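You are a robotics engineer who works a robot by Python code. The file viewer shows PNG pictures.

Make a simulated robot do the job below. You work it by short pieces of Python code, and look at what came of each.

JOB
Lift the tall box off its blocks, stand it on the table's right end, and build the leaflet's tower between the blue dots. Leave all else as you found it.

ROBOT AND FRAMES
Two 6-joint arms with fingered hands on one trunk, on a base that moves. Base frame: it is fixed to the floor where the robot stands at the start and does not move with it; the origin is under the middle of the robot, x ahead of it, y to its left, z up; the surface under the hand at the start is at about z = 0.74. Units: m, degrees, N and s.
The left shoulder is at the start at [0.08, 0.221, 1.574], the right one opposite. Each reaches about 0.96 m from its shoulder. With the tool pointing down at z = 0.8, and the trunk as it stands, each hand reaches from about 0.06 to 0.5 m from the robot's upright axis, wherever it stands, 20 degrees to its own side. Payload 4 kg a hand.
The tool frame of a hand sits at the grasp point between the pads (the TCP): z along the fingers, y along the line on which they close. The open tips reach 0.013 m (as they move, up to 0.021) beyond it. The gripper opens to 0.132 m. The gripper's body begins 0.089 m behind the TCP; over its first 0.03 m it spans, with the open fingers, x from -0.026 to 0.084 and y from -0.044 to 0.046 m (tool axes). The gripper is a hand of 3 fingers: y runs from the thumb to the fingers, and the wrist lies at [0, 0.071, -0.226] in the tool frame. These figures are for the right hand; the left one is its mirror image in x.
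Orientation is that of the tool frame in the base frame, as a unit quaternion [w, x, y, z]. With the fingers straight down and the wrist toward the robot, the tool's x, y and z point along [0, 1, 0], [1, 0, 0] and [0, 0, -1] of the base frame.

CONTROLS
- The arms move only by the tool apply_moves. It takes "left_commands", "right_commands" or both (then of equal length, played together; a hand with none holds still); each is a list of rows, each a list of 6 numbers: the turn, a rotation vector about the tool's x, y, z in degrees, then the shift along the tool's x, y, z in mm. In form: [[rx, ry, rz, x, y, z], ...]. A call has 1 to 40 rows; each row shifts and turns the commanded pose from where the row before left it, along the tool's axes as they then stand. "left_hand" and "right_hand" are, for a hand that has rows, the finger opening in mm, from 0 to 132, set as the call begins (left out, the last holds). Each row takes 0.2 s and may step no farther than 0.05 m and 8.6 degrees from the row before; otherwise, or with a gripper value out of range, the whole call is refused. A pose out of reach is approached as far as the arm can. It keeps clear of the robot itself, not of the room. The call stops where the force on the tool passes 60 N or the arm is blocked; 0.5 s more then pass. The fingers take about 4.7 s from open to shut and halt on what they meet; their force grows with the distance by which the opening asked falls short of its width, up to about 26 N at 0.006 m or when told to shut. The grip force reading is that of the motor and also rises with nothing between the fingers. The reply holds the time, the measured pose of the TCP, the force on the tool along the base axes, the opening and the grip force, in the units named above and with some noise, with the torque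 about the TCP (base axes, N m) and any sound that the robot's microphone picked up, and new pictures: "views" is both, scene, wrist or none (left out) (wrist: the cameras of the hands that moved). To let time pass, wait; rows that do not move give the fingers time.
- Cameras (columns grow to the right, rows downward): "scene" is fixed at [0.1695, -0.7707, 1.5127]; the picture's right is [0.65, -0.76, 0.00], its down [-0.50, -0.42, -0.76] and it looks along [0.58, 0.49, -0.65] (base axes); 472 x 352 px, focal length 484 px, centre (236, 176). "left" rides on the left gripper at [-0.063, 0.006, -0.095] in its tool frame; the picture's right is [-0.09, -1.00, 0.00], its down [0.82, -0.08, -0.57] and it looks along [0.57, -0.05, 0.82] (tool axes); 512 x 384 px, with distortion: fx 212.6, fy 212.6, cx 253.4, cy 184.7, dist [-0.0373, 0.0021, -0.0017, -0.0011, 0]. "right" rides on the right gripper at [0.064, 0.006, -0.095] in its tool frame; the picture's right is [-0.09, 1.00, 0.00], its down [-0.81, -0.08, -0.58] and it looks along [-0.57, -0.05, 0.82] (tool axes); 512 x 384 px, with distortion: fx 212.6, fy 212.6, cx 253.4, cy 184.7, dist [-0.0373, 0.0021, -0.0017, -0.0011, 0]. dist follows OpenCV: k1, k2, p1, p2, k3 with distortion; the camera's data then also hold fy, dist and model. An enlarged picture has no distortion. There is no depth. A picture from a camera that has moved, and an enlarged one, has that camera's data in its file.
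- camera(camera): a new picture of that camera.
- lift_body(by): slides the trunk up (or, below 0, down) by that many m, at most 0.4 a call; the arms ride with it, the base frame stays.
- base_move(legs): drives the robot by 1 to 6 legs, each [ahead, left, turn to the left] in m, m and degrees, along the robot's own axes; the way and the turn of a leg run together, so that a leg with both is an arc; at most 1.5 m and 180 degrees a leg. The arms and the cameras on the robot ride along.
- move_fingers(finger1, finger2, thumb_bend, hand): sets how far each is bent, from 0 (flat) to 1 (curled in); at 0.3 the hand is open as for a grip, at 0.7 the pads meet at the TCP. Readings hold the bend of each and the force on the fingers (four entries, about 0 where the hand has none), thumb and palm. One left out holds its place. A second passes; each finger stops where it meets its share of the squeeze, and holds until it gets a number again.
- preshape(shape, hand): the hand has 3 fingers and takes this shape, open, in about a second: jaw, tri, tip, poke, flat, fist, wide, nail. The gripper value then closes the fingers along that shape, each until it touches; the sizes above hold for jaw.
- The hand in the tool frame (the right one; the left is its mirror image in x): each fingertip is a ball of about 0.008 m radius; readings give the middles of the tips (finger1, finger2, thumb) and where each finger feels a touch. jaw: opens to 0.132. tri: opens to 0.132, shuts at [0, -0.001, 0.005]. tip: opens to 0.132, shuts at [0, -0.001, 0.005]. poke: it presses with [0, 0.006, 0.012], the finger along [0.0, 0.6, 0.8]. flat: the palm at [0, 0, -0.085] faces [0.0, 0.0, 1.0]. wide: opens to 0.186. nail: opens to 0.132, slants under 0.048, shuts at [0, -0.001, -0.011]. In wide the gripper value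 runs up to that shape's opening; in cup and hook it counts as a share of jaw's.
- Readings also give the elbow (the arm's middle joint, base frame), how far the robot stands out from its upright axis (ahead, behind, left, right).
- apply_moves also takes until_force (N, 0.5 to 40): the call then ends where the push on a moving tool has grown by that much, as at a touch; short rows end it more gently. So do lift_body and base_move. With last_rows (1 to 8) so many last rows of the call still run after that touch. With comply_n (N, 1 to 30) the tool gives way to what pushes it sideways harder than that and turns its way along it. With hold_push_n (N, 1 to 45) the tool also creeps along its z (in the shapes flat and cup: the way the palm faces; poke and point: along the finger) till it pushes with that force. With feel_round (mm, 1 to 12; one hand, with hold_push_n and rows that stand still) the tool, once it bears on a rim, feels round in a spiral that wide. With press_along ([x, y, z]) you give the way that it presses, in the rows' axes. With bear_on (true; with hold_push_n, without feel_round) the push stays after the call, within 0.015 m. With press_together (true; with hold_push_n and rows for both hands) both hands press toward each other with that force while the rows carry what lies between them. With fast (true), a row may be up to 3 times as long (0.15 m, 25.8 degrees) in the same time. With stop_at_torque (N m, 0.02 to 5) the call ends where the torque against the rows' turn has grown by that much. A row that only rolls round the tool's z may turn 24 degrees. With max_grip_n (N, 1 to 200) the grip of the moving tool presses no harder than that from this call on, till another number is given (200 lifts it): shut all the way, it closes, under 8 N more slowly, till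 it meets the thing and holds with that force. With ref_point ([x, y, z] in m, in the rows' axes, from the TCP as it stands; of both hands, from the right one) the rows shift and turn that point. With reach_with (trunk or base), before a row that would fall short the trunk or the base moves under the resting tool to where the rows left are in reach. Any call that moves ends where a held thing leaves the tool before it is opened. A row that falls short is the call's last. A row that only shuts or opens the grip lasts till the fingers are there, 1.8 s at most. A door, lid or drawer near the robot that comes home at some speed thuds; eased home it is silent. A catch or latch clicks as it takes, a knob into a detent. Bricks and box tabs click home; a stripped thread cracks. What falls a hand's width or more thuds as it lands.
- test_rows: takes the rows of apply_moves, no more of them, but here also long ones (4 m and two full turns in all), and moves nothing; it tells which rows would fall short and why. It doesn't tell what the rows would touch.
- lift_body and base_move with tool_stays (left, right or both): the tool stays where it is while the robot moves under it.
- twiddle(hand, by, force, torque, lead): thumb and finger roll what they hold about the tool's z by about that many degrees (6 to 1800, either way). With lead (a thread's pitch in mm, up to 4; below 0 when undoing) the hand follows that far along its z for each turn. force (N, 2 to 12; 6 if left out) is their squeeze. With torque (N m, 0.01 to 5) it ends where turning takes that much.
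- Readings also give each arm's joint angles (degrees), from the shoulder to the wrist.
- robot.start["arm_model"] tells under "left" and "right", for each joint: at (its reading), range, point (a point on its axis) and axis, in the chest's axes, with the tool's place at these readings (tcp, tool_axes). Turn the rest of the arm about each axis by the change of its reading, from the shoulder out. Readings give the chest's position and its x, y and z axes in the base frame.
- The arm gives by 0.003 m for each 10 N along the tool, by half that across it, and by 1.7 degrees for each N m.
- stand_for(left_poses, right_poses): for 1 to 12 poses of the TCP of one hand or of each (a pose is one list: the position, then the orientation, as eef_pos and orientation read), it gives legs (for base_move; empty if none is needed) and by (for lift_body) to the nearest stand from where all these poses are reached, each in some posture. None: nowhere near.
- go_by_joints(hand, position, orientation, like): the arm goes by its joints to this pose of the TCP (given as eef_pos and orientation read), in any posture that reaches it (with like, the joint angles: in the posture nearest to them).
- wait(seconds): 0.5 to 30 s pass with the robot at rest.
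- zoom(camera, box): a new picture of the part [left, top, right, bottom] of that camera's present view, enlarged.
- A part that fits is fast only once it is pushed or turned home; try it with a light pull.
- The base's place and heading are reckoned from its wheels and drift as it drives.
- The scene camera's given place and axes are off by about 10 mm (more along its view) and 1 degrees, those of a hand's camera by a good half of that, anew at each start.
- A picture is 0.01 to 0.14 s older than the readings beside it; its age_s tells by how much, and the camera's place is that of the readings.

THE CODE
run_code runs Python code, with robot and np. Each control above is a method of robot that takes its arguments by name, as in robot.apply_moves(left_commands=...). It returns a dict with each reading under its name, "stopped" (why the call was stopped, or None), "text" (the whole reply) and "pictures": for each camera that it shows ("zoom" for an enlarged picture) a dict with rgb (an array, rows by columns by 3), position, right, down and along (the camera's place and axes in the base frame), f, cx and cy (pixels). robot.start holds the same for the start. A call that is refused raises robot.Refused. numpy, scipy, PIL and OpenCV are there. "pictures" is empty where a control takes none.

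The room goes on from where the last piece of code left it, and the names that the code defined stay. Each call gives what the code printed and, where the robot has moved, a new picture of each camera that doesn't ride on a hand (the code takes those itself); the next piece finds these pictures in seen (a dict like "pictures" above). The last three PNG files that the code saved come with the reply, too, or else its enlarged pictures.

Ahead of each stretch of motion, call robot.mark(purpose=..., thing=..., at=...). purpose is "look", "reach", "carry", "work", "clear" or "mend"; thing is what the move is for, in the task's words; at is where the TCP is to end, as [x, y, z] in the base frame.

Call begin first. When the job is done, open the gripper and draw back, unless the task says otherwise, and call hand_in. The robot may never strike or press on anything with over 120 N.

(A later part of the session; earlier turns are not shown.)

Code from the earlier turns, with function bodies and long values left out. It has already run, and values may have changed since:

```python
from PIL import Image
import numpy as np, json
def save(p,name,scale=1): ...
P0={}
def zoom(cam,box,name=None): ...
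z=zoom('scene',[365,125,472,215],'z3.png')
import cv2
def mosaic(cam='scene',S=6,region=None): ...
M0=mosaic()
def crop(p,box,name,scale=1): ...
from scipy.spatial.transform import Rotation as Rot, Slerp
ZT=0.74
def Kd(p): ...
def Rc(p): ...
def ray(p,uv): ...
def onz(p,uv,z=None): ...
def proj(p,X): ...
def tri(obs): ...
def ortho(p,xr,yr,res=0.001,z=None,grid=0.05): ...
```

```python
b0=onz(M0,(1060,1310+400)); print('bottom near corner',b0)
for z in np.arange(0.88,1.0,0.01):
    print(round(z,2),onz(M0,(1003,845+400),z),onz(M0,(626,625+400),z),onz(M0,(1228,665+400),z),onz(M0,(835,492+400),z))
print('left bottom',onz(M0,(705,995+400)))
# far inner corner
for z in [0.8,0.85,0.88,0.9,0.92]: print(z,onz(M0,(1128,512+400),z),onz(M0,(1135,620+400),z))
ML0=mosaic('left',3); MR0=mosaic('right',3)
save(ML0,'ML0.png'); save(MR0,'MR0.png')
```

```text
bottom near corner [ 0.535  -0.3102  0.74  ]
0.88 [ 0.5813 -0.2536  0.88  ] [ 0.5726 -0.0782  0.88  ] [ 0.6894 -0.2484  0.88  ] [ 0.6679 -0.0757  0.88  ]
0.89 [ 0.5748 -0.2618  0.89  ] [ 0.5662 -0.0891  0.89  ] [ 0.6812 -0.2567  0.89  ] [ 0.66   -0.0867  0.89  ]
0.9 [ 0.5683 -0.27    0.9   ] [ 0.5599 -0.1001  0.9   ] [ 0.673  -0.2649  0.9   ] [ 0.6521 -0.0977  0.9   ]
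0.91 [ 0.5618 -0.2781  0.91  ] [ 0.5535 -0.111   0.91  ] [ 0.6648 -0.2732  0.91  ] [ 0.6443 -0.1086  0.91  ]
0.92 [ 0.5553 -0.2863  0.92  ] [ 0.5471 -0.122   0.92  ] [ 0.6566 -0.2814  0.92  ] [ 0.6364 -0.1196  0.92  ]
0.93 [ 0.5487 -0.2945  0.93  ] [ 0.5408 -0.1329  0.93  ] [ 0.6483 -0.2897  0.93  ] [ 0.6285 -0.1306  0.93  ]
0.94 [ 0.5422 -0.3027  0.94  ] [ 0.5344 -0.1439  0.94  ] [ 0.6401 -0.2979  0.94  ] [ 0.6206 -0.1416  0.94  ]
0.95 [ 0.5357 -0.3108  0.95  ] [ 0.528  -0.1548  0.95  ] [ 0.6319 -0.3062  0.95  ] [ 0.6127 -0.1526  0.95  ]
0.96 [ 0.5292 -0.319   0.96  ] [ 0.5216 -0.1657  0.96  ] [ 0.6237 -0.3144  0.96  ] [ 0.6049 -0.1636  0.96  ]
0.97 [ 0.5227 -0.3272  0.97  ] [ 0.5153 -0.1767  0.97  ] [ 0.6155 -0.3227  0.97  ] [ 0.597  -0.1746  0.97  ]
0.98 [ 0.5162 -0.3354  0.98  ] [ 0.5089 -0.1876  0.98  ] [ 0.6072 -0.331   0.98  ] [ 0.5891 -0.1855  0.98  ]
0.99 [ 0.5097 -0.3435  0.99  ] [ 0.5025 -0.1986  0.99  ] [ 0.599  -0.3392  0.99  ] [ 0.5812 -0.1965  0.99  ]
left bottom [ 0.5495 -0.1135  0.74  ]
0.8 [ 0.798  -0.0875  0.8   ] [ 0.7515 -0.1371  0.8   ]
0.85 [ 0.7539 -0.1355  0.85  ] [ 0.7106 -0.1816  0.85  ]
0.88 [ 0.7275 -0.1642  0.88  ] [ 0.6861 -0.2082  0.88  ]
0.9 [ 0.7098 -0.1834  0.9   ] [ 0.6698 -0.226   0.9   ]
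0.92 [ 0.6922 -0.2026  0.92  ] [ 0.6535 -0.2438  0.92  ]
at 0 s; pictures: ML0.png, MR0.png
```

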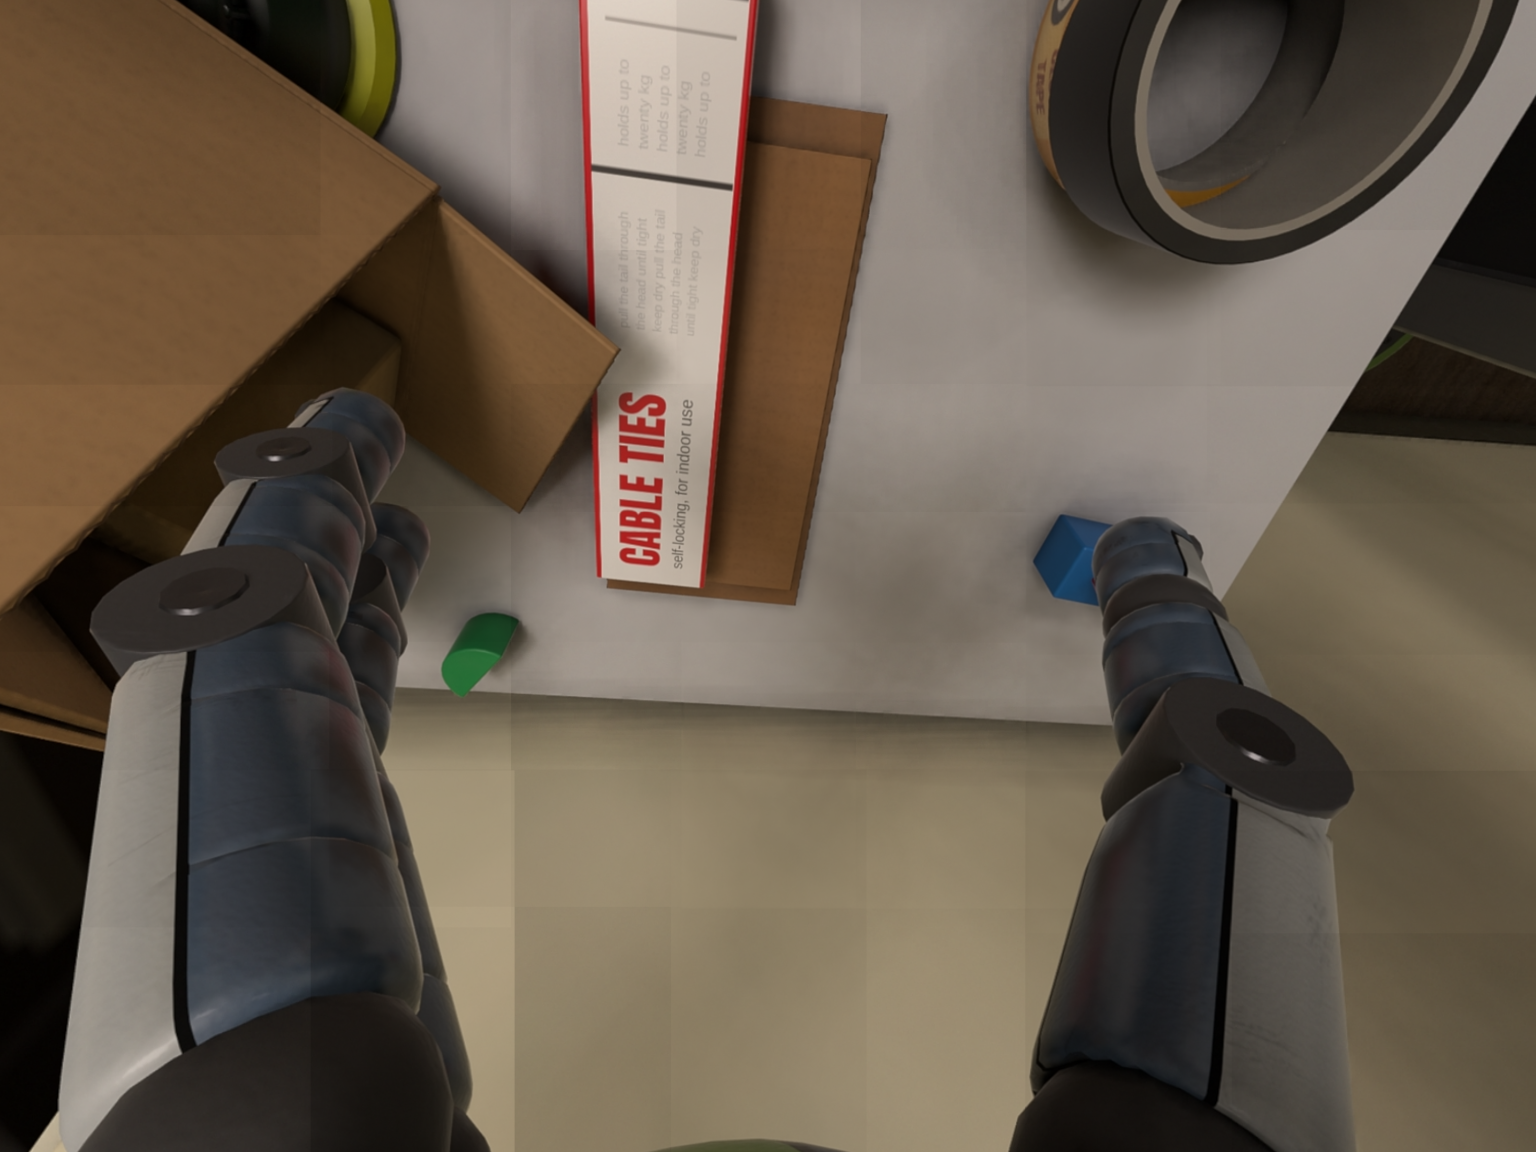

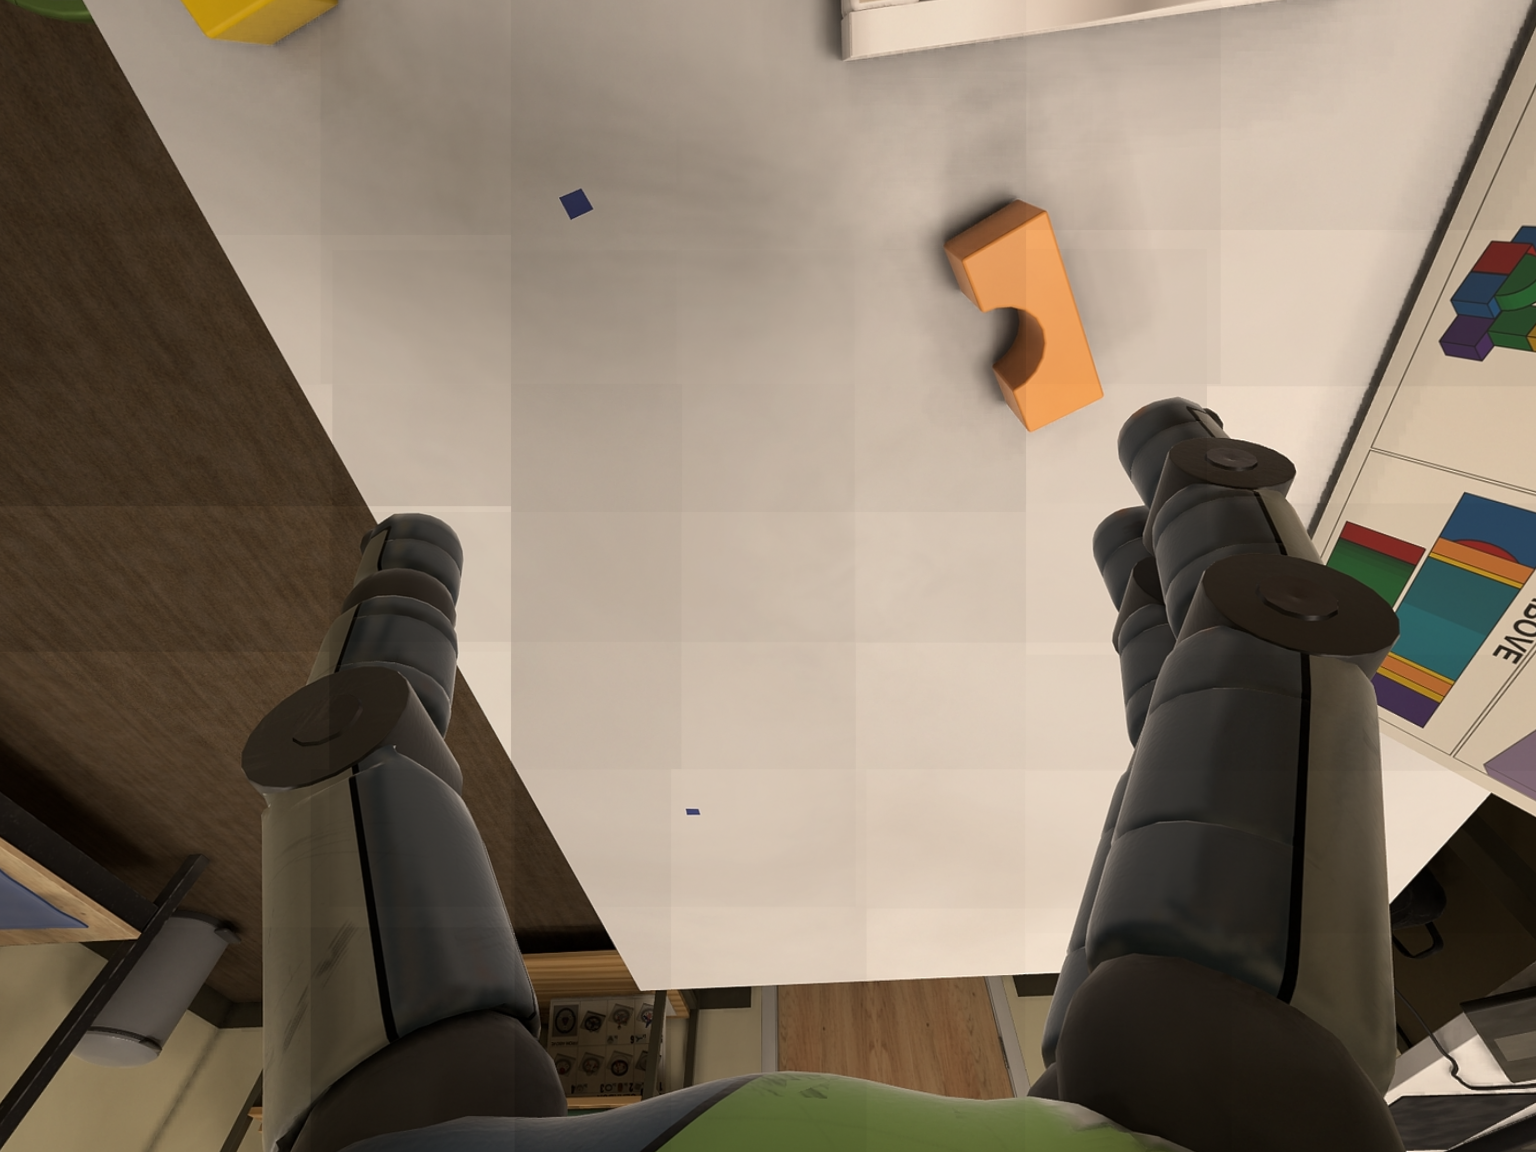

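```python
from scipy.optimize import least_squares
AM=robot.start['arm_model']
S=dict(robot.start)
def upd(r):
    for k,v in r.items():
        if k not in('pictures','text'): S[k]=v
    return r
def q2R(q): return Rot.from_quat([q[1],q[2],q[3],q[0]]).as_matrix()
def R2q(R):
    q=Rot.from_matrix(R).as_quat(); return [float(q[3]),float(q[0]),float(q[1]),float(q[2])]
def pose(h): return np.array(S[h+'_eef_pos'],float),q2R(S[h+'_orientation'])
def chest(): return np.array(S['chest position'],float),np.array(S['chest axes'],float).T
def rodr(a,t):
    a=a/np.linalg.norm(a); K=np.array([[0,-a[2],a[1]],[a[2],0,-a[0]],[-a[1],a[0],0]]); return np.eye(3)+np.sin(t)*K+(1-np.cos(t))*K@K
IDX=[0,1,3,4,5,6]
def fk(h,q,ch=None):
    m=AM[h]; cp,cR=ch or chest()
    R=np.eye(3);t=np.zeros(3);pts=[]
    for i in IDX:
        p=np.array(m['point'][i]); pts.append(cR@(R@p+t)+cp)
        Ri=rodr(np.array(m['axis'][i],float),np.radians(q[i]-m['at'][i]))
        t=R@(p-Ri@p)+t; R=R@Ri
    T=Rot.from_matrix(np.array(m['tool_axes']).T).as_matrix()
    return cR@(R@np.array(m['tcp'])+t)+cp, cR@R@T, np.array(pts)
def ik(h,p,R,q0=None,ch=None):
    m=AM[h]; q0=np.array(S[h+'_joint angles'] if q0 is None else q0,float)
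    lo=np.array([m['range'][i][0] for i in IDX]);hi=np.array([m['range'][i][1] for i in IDX])
    def f(x):
        q=np.zeros(7);q[IDX]=x;a,b,_=fk(h,q,ch)
        return np.r_[(a-p)*1000,Rot.from_matrix(R.T@b).as_rotvec()*200]
    s=least_squares(f,np.clip(q0[IDX],lo+.1,hi-.1),bounds=(lo,hi),max_nfev=40)
    q=np.zeros(7);q[IDX]=s.x
    return q,float(np.linalg.norm(s.fun))
def Rdown(yaw,tilt=0,pitch=0):
    # yaw: heading of tool y in the base frame; tilt about tool y ; pitch about tool x
    y=np.array([np.cos(np.radians(yaw)),np.sin(np.radians(yaw)),0]);z=np.array([0,0,-1.]);x=np.cross(y,z)
    return np.c_[x,y,z]@Rot.from_euler('y',tilt,degrees=True).as_matrix()@Rot.from_euler('x',pitch,degrees=True).as_matrix()
for h in ['left','right']:
    a,b,pts=fk(h,S[h+'_joint angles']);print(a,pose(h)[0]);print(pts, np.linalg.norm(pts[2]-pts[1]),np.linalg.norm(pts[4]-pts[2]))
def CH(y=0,z=1.574,x=0.0): return (np.array([x+0.0047,y,z]),np.eye(3))
for zc in [1.574,1.45,1.35]:
  for yaw in [90,-90]:
    for p,y in [((0.635,-0.232,0.92),0),((0.635,-0.232,1.08),0),((0.45,-1.03,1.08),-0.25),((0.45,-1.03,0.92),-0.25)]:
        q,e=ik('right',np.array(p),Rdown(yaw),ch=CH(y,zc));print(zc,yaw,p,q.round(0),round(e,1))
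src=np.float32([[279,117],[1186,1078],[1073,1315],[49,772]])+np.float32([1500,480])
# grid: 4 cols x 3 rows
W_,H_=1600,1000
dst=np.float32([[0,0],[W_,H_*2/3],[W_,H_],[0,H_]])+20
Hm=cv2.getPerspectiveTransform(src,dst)
LF=cv2.warpPerspective(M0['rgb'],Hm,(W_+40,H_+40),flags=cv2.INTER_CUBIC);Image.fromarray(LF).save('leafr.png')
```

```text
[0.5595 0.0719 0.9436] [0.5629 0.0705 0.9412]
[[0.0796 0.2211 1.6778]
 [0.0797 0.2211 1.5742]
 [0.3186 0.1562 1.2901]
 [0.412  0.1308 1.2264]
 [0.6297 0.0717 1.1693]
 [0.5848 0.0717 1.1156]] 0.37685543024698875 0.3441751565448248
[ 0.5229 -0.4301  0.9431] [ 0.5262 -0.4323  0.9414]
[[ 0.0796 -0.2206  1.6777]
 [ 0.0797 -0.2206  1.5741]
 [ 0.2896 -0.3062  1.273 ]
 [ 0.382  -0.344   1.2144]
 [ 0.5932 -0.4302  1.1689]
 [ 0.5483 -0.4302  1.1151]] 0.3769038240473064 0.3440440983620837
1.574 90 (0.635, -0.232, 0.92) [ -6.  35.   0.  37. -40. -80. -74.] 0.0
1.574 90 (0.635, -0.232, 1.08) [  -6.   29.    0.   74.  -41. -104.  -94.] 0.0
1.574 90 (0.45, -1.03, 1.08) [  53.   40.    0.   55.  -26.  -64. -138.] 0.0
1.574 90 (0.45, -1.03, 0.92) [  53.   48.    0.   12.  -46.  -31. -109.] 22.5
1.574 -90 (0.635, -0.232, 0.92) [  9.  36.   0.  35.  40. -81.  71.] 0.0
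1.574 -90 (0.635, -0.232, 1.08) [   9.   30.    0.   73.   41. -105.   92.] 0.0
1.574 -90 (0.45, -1.03, 1.08) [  60.   63.    0.   12.   20. -102.   30.] 38.3
1.574 -90 (0.45, -1.03, 0.92) [ 59.  52.   0.  12.  19. -82.  25.] 87.1
1.45 90 (0.635, -0.232, 0.92) [ -6.  29.   0.  68. -40. -99. -90.] 0.0
1.45 90 (0.635, -0.232, 1.08) [  -6.   34.    0.   86.  -46. -115. -107.] 6.9
1.45 90 (0.45, -1.03, 1.08) [  53.   43.    0.   70.  -23.  -80. -146.] 0.0
1.45 90 (0.45, -1.03, 0.92) [  53.   40.    0.   48.  -27.  -58. -135.] 0.0
1.45 -90 (0.635, -0.232, 0.92) [   9.   29.    0.   67.   40. -101.   88.] 0.0
1.45 -90 (0.635, -0.232, 1.08) [   9.   34.    0.   86.   46. -115.  105.] 12.4
1.45 -90 (0.45, -1.03, 1.08) [  60.   74.    0.   11.   21. -115.   34.] 16.3
1.45 -90 (0.45, -1.03, 0.92) [ 60.  61.   0.  12.  19. -98.  29.] 47.2
1.35 90 (0.635, -0.232, 0.92) [  -6.   31.    0.   81.  -43. -111. -101.] 0.0
1.35 90 (0.635, -0.232, 1.08) [  -7.   38.    0.   94.  -52. -115. -118.] 41.7
1.35 90 (0.45, -1.03, 1.08) [  53.   50.    0.   75.  -23.  -91. -150.] 0.0
1.35 90 (0.45, -1.03, 0.92) [  53.   41.    0.   64.  -24.  -73. -143.] 0.0
1.35 -90 (0.635, -0.232, 0.92) [   9.   32.    0.   80.   43. -112.   98.] 0.0
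1.35 -90 (0.635, -0.232, 1.08) [  10.   38.    0.   94.   53. -115.  117.] 46.8
1.35 -90 (0.45, -1.03, 1.08) [  59.   85.    0.    2.   22. -115.   37.] 24.1
1.35 -90 (0.45, -1.03, 0.92) [  60.   68.    0.   12.   20. -110.   32.] 25.3
at 0 s; pictures: leafr.png
```

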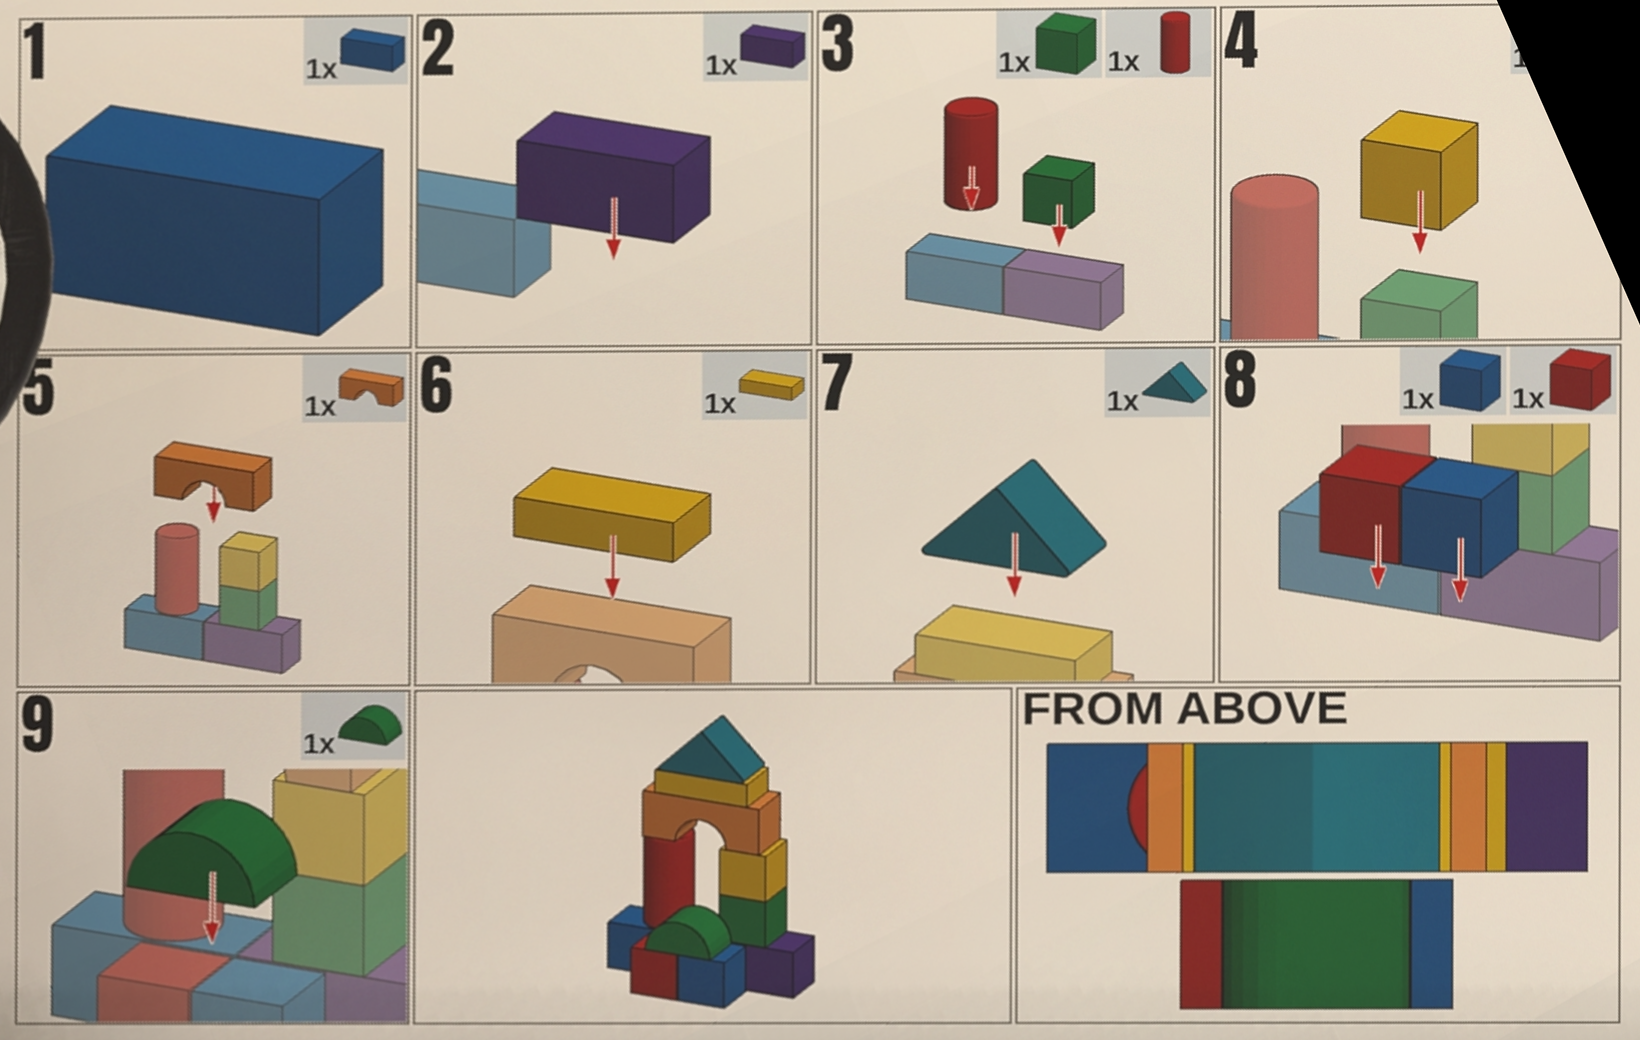

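```python
CMD={h:pose(h) for h in ['left','right']}
def path(p0,R0,wps,vmax=0.04,wmax=7.0,blend=0.05,nmin=3,ramp=3):
    P=[np.array(p0,float)];Rs=[R0]
    for w in wps:
        P.append(np.array(w[0],float));Rs.append(Rs[-1] if (len(w)<2 or w[1] is None) else w[1])
    P=np.array(P);RR=Rot.from_matrix(np.array(Rs))
    d=np.linalg.norm(np.diff(P,axis=0),axis=1);a=np.degrees((RR[:-1].inv()*RR[1:]).magnitude())
    vm=np.array([ (w[2] if len(w)>2 else vmax) for w in wps])
    T=np.r_[0,np.cumsum(np.maximum(np.maximum(d/vm,a/wmax),1e-3))]
    sl=Slerp(T,RR)
    def lin(t): return np.array([np.interp(t,T,P[:,k]) for k in range(3)])
    def pos(t):
        for i in range(1,len(T)-1):
            ta=(T[i]-T[i-1])*min(0.5,blend/max(d[i-1],1e-6));tb=(T[i+1]-T[i])*min(0.5,blend/max(d[i],1e-6))
            if T[i]-ta<t<T[i]+tb:
                s=(t-(T[i]-ta))/(ta+tb)
                return (1-s)**2*lin(T[i]-ta)+2*s*(1-s)*P[i]+s*s*lin(T[i]+tb)
        return lin(t)
    n=max(nmin,int(np.ceil(T[-1])))
    while True:
        k=np.arange(n)+0.5
        v=np.minimum(1,np.minimum(k+0.3,n-k)/ramp)
        if v.sum()>=T[-1]: break
        n+=1
    ts=np.minimum(np.cumsum(v)/v.sum()*T[-1],T[-1])
    return [(pos(t),sl(t).as_matrix()) for t in ts]
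def torows(p,R,poses):
    rows=[]
    for p1,R1 in poses:
        rows.append([float(x) for x in np.r_[np.degrees(Rot.from_matrix(R.T@R1).as_rotvec()),R.T@(p1-p)*1000]]);p,R=p1,R1
    return rows
def check(h,poses,ch=None,q0=None,verbose=False):
    q=S[h+'_joint angles'] if q0 is None else q0;worst=0;Q=[]
    for p,R in poses:
        q,e=ik(h,p,R,q,ch);worst=max(worst,e);Q.append(q)
        if verbose: print(p,q.round(0),round(e,1))
    Q=np.array(Q);return worst,Q
def rep(h):
    p,R=pose(h);pc,Rc_=CMD[h]
    print(h,'t',S['t'],'pos',p,'err mm',((p-pc)*1000).round(1),'deg',np.degrees(Rot.from_matrix(R@Rc_.T).as_rotvec()).round(1),'F',S[h+'_contact_force'],'open',S[h+'_opening'],'grip',S[h+'_grasp_force'],'ff',S[h+'_finger forces'],'stopped',S['stopped'])
def move(h,wps,hand=None,dry=False,vmax=0.04,wmax=7.0,blend=0.05,nmin=3,ramp=3,**kw):
    p0,R0=CMD[h]
    poses=path(p0,R0,wps,vmax,wmax,blend,nmin,ramp);rows=torows(p0,R0,poses)
    if dry:
        w,Q=check(h,poses);print(len(rows),'rows; worst',round(w,1),Q.min(0).round(0),Q.max(0).round(0),'maxstep',np.abs(np.diff(Q,axis=0)).max(0).round(0))
        print(robot.test_rows(**{h+'_commands':rows[:40]})['text'][:600]);return
    for i in range(0,len(rows),40):
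        a={h+'_commands':rows[i:i+40]}
        if hand is not None and i==0:a[h+'_hand']=hand
        r=upd(robot.apply_moves(**a,**kw))
        if r['stopped']: break
    CMD[h]=poses[-1];rep(h)
    if r['stopped']: CMD[h]=pose(h)
    return r
def cam(c): return robot.camera(camera=c)['pictures'][c]
wp=[((0.535,-0.42,1.035),Rdown(25)),((0.595,-0.232,1.04),Rdown(90))]
move('right',wp,dry=True)
```

```text
16 rows; worst 30.5 [  -7.   22.    0.   46.  -41. -115.  -92.] [  22.   32.    0.   78.  -17. -102.  -26.] maxstep [3. 4. 0. 9. 4. 3. 9.]
right hand would fall short: row 1, 2, 3, 4, 5 (row 1: joint 5 at its end (1 is at the shoulder); short by 0.006 m and 1.0 degrees; another posture of the arm reaches the last pose; with reach_with the robot looks for a place from which the rows are in reach)
right fingertips at the last pose, as now bent (base frame): [[0.582, -0.156, 1.036], [0.606, -0.156, 1.036], [0.594, -0.305, 1.037]]
at 0 s; pictures: scene
```

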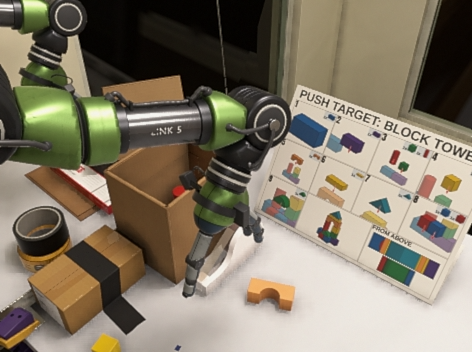

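```python
wp=[((0.545,-0.42,1.025),Rdown(35,0,-14)),((0.595,-0.232,1.04),Rdown(90))]
w,Q=check('right',path(*CMD['right'],wp));print(w)
if w<3:
    robot.mark(purpose='reach',thing='tall box',at=[0.635,-0.232,0.925])
    move('right',wp)
    r=upd(robot.preshape(shape='wide',hand='right'));print(r['text'])
    A1=mosaic('right',3);save(A1,'A1.png')
    M1=mosaic('scene',3);save(M1,'M1.png')
```

```text
5.330759967209323
at 0 s; pictures: none, as the robot has not moved
```

```python
wp=[((0.55,-0.42,1.02),Rdown(35,0,-20)),((0.595,-0.232,1.04),Rdown(90))]
ps=path(*CMD['right'],wp)
t=robot.test_rows(right_commands=torows(*CMD['right'],ps))['text'];print(t)
if 'would fall short' not in t:
    robot.mark(purpose='reach',thing='tall box',at=[0.635,-0.232,0.925])
    move('right',wp)
    r=upd(robot.preshape(shape='wide',hand='right'));print(r['text'])
    A1=mosaic('right',3);save(A1,'A1.png')
    M1=mosaic('scene',3);save(M1,'M1.png')
```

```text
right hand would fall short: row 2 (row 2: joint 5 at its end (1 is at the shoulder); short by 0.006 m and 2.0 degrees; another posture of the arm reaches the last pose; with reach_with the robot looks for a place from which the rows are in reach)
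right fingertips at the last pose, as now bent (base frame): [[0.582, -0.156, 1.036], [0.606, -0.156, 1.036], [0.594, -0.305, 1.037]]
at 0 s; pictures: scene
```

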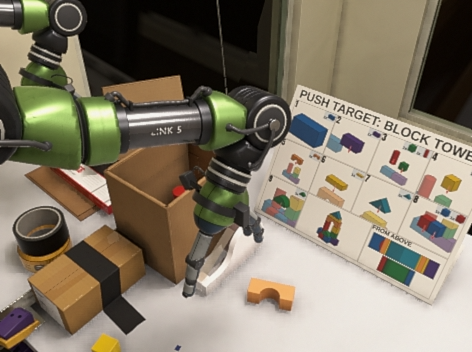

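```python
wp=[((0.537,-0.43,0.965),Rdown(4,0,-9)),((0.555,-0.415,1.025),Rdown(35,0,-14)),((0.595,-0.232,1.04),Rdown(90))]
ps=path(*CMD['right'],wp)
t=robot.test_rows(right_commands=torows(*CMD['right'],ps))['text'];print(t)
if 'would fall short' not in t:
    robot.mark(purpose='reach',thing='tall box',at=[0.635,-0.232,0.925])
    move('right',wp)
    r=upd(robot.preshape(shape='wide',hand='right'));print(r['text'])
    A1=mosaic('right',3);save(A1,'A1.png')
    M1=mosaic('scene',3);save(M1,'M1.png')
```

```text
every row is in reach
right fingertips at the last pose, as now bent (base frame): [[0.582, -0.156, 1.036], [0.606, -0.156, 1.036], [0.594, -0.305, 1.037]]
right t 4.5 pos [ 0.5945 -0.2299  1.0424] err mm [-0.5  2.1  2.4] deg [ 0.  -0.  -0.1] F [-0.8, 0.2, -0.1] open 0.1319 grip 0.0 ff [0.0, 0.0, 0.0, 0.0, 0.1, 0.1] stopped None
t: 5.5
left_eef_pos: [0.5624, 0.0709, 0.9411]
left_orientation: [-0.001, 0.707, 0.707, 0.0]
left_contact_force: [-1.1, 1.0, 0.4]
left_wrist_torque: [-0.03, -0.01, 0.0]
left_opening: 0.1317
left_grasp_force: 0.1
left_shape: jaw
left_bend: [0.3, 0.3, 0.3]
left_finger forces: [0.0, 0.0, 0.0, 0.0, 0.0, 0.1]
left_fingertips: [[-0.0121, 0.0737, 0.004], [0.012, 0.0736, 0.0057], [-0.0005, -0.0746, 0.0038]]
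left_joint angles: [-15.2, 35.2, 0.0, 40.5, 10.6, -114.3, 16.3]
left_elbow: [0.3157, 0.1549, 1.2898]
right_eef_pos: [0.5942, -0.2298, 1.0424]
right_orientation: [0.0, 0.001, 1.0, -0.001]
right_contact_force: [0.7, -0.5, -0.3]
right_wrist_torque: [0.0, 0.01, 0.01]
right_opening: 0.1834
right_grasp_force: 0.1
right_shape: wide
right_bend: [0.04, 0.04, 0.21]
right_finger forces: [0.1, 0.1, 0.1, 0.0, 0.1, 0.1]
right_fingertips: [[0.0119, 0.0998, -0.0108], [-0.0119, 0.0994, -0.0119], [-0.0004, -0.1024, -0.0144]]
right_joint angles: [-7.0, 21.2, 0.0, 80.2, -41.1, -103.1, -91.9]
right_elbow: [0.2486, -0.2024, 1.2382]
trunk travel left (down, up): [-0.826, 0.014]
robot x, y, heading: [-0.0019, 0.0006, -0.0]
stands out: [0.695, 0.29, 0.308, 0.345]
chest position: [0.004, -0.0007, 1.5742]
chest axes: [[1.0, 0.0, -0.0031], [0.0, 1.0, 0.0003], [0.0031, -0.0003, 1.0]]
at 5 s; pictures: scene, A1.png, M1.png
```

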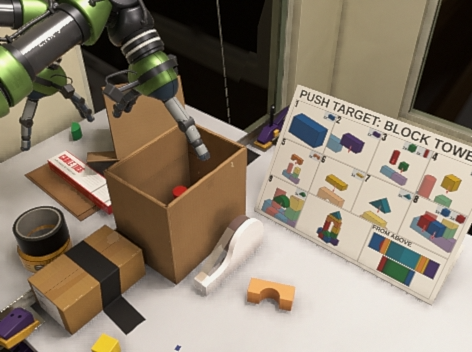

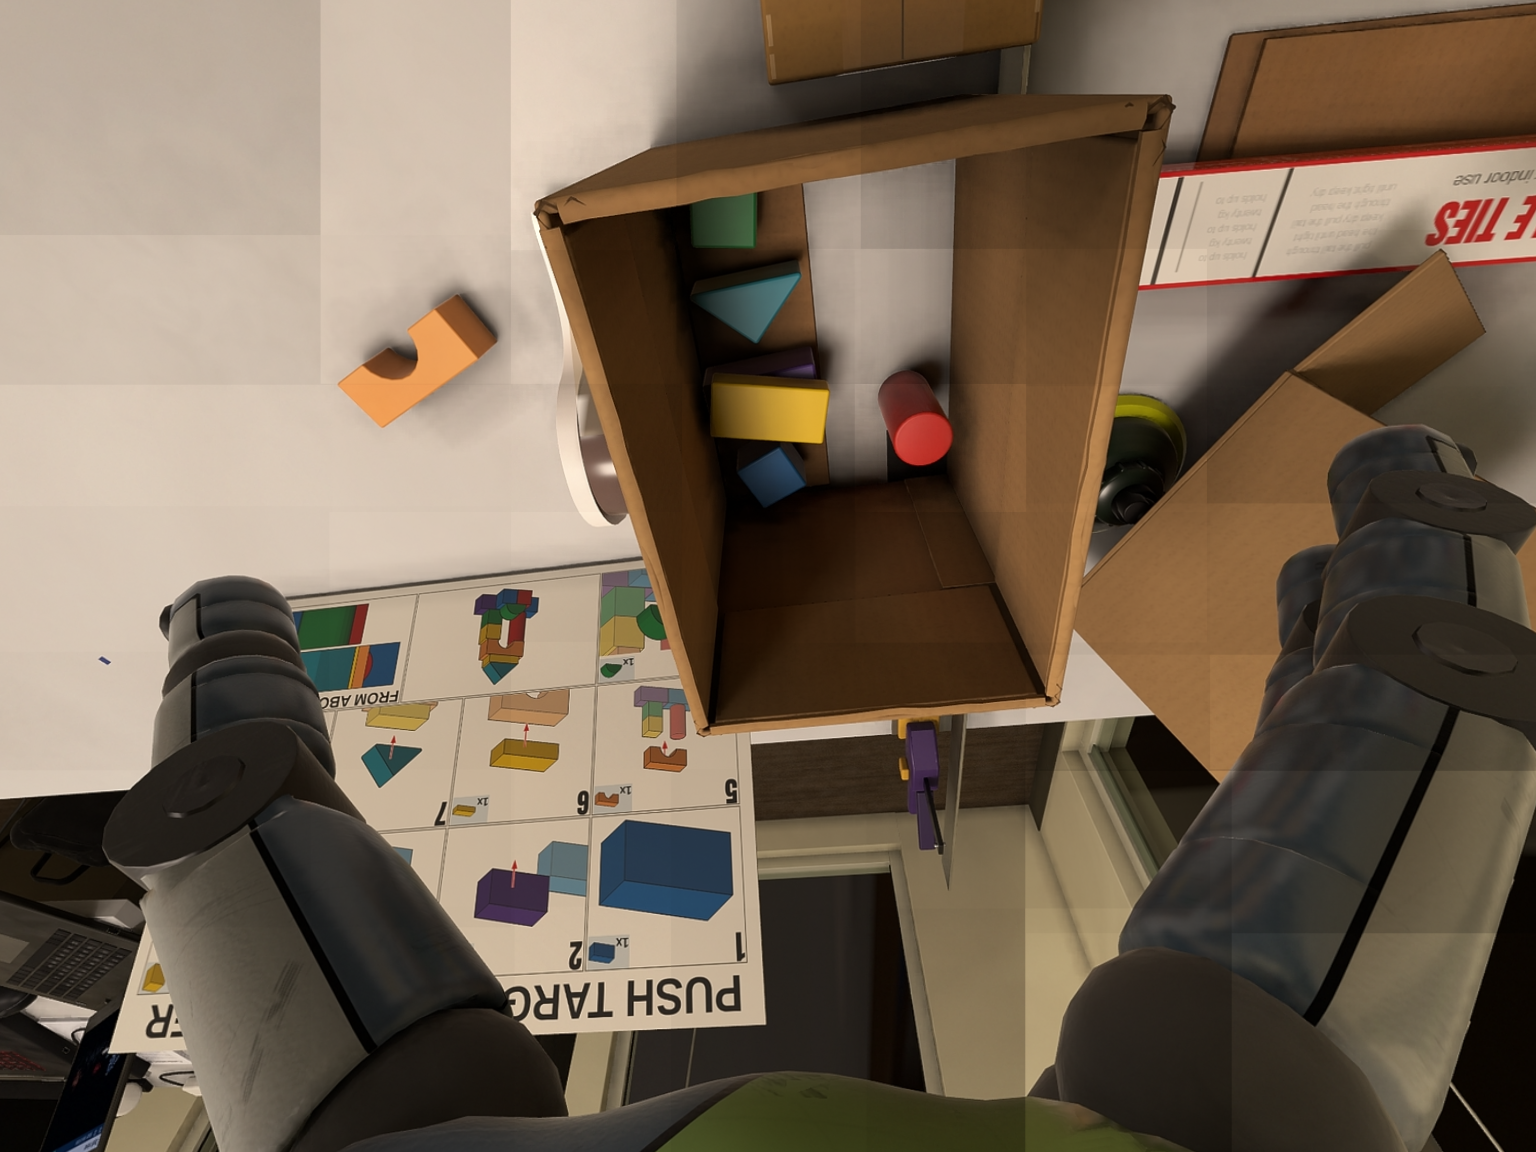

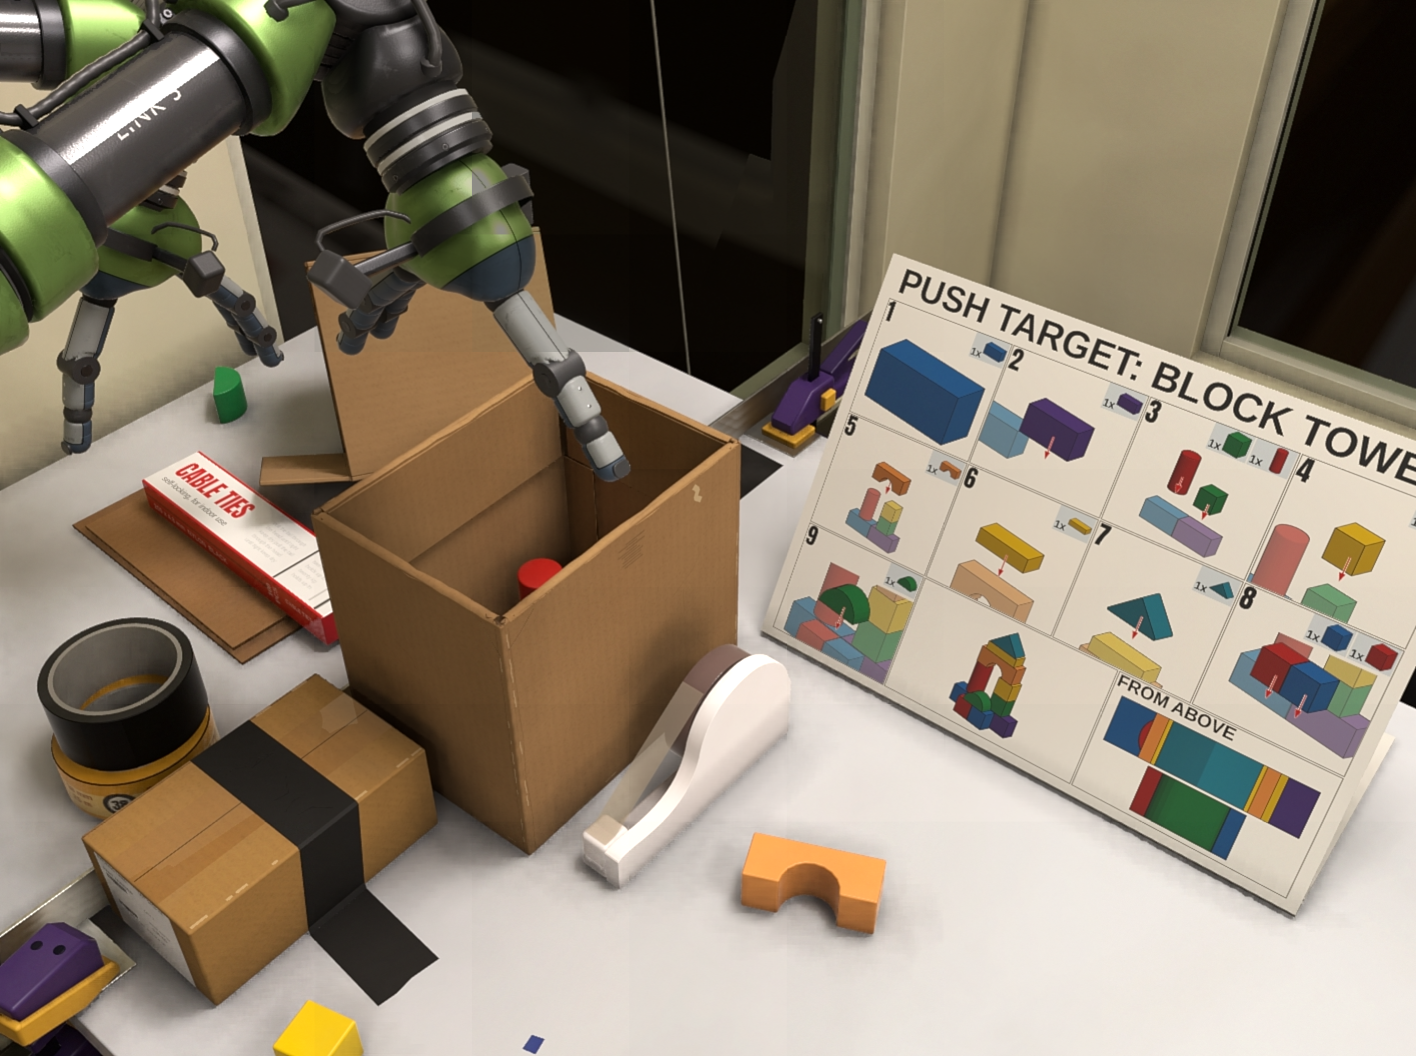

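```python
def gam(p,g=0.6):
    q=dict(p);q['rgb']=(255*(p['rgb']/255.)**g).astype(np.uint8);return q
A1z=mosaic('right',6,(190,30,360,200));save(gam(A1z),'A1z.png',1.4)
z=zoom('right',[205,45,355,175]);save(gam(z,0.7),'z.png',2.5)
M1=mosaic('scene',6)
crop(M1,(560,680,1660,1800),'c.png')
```

```text
at 5 s; pictures: A1z.png, z.png, c.png
```

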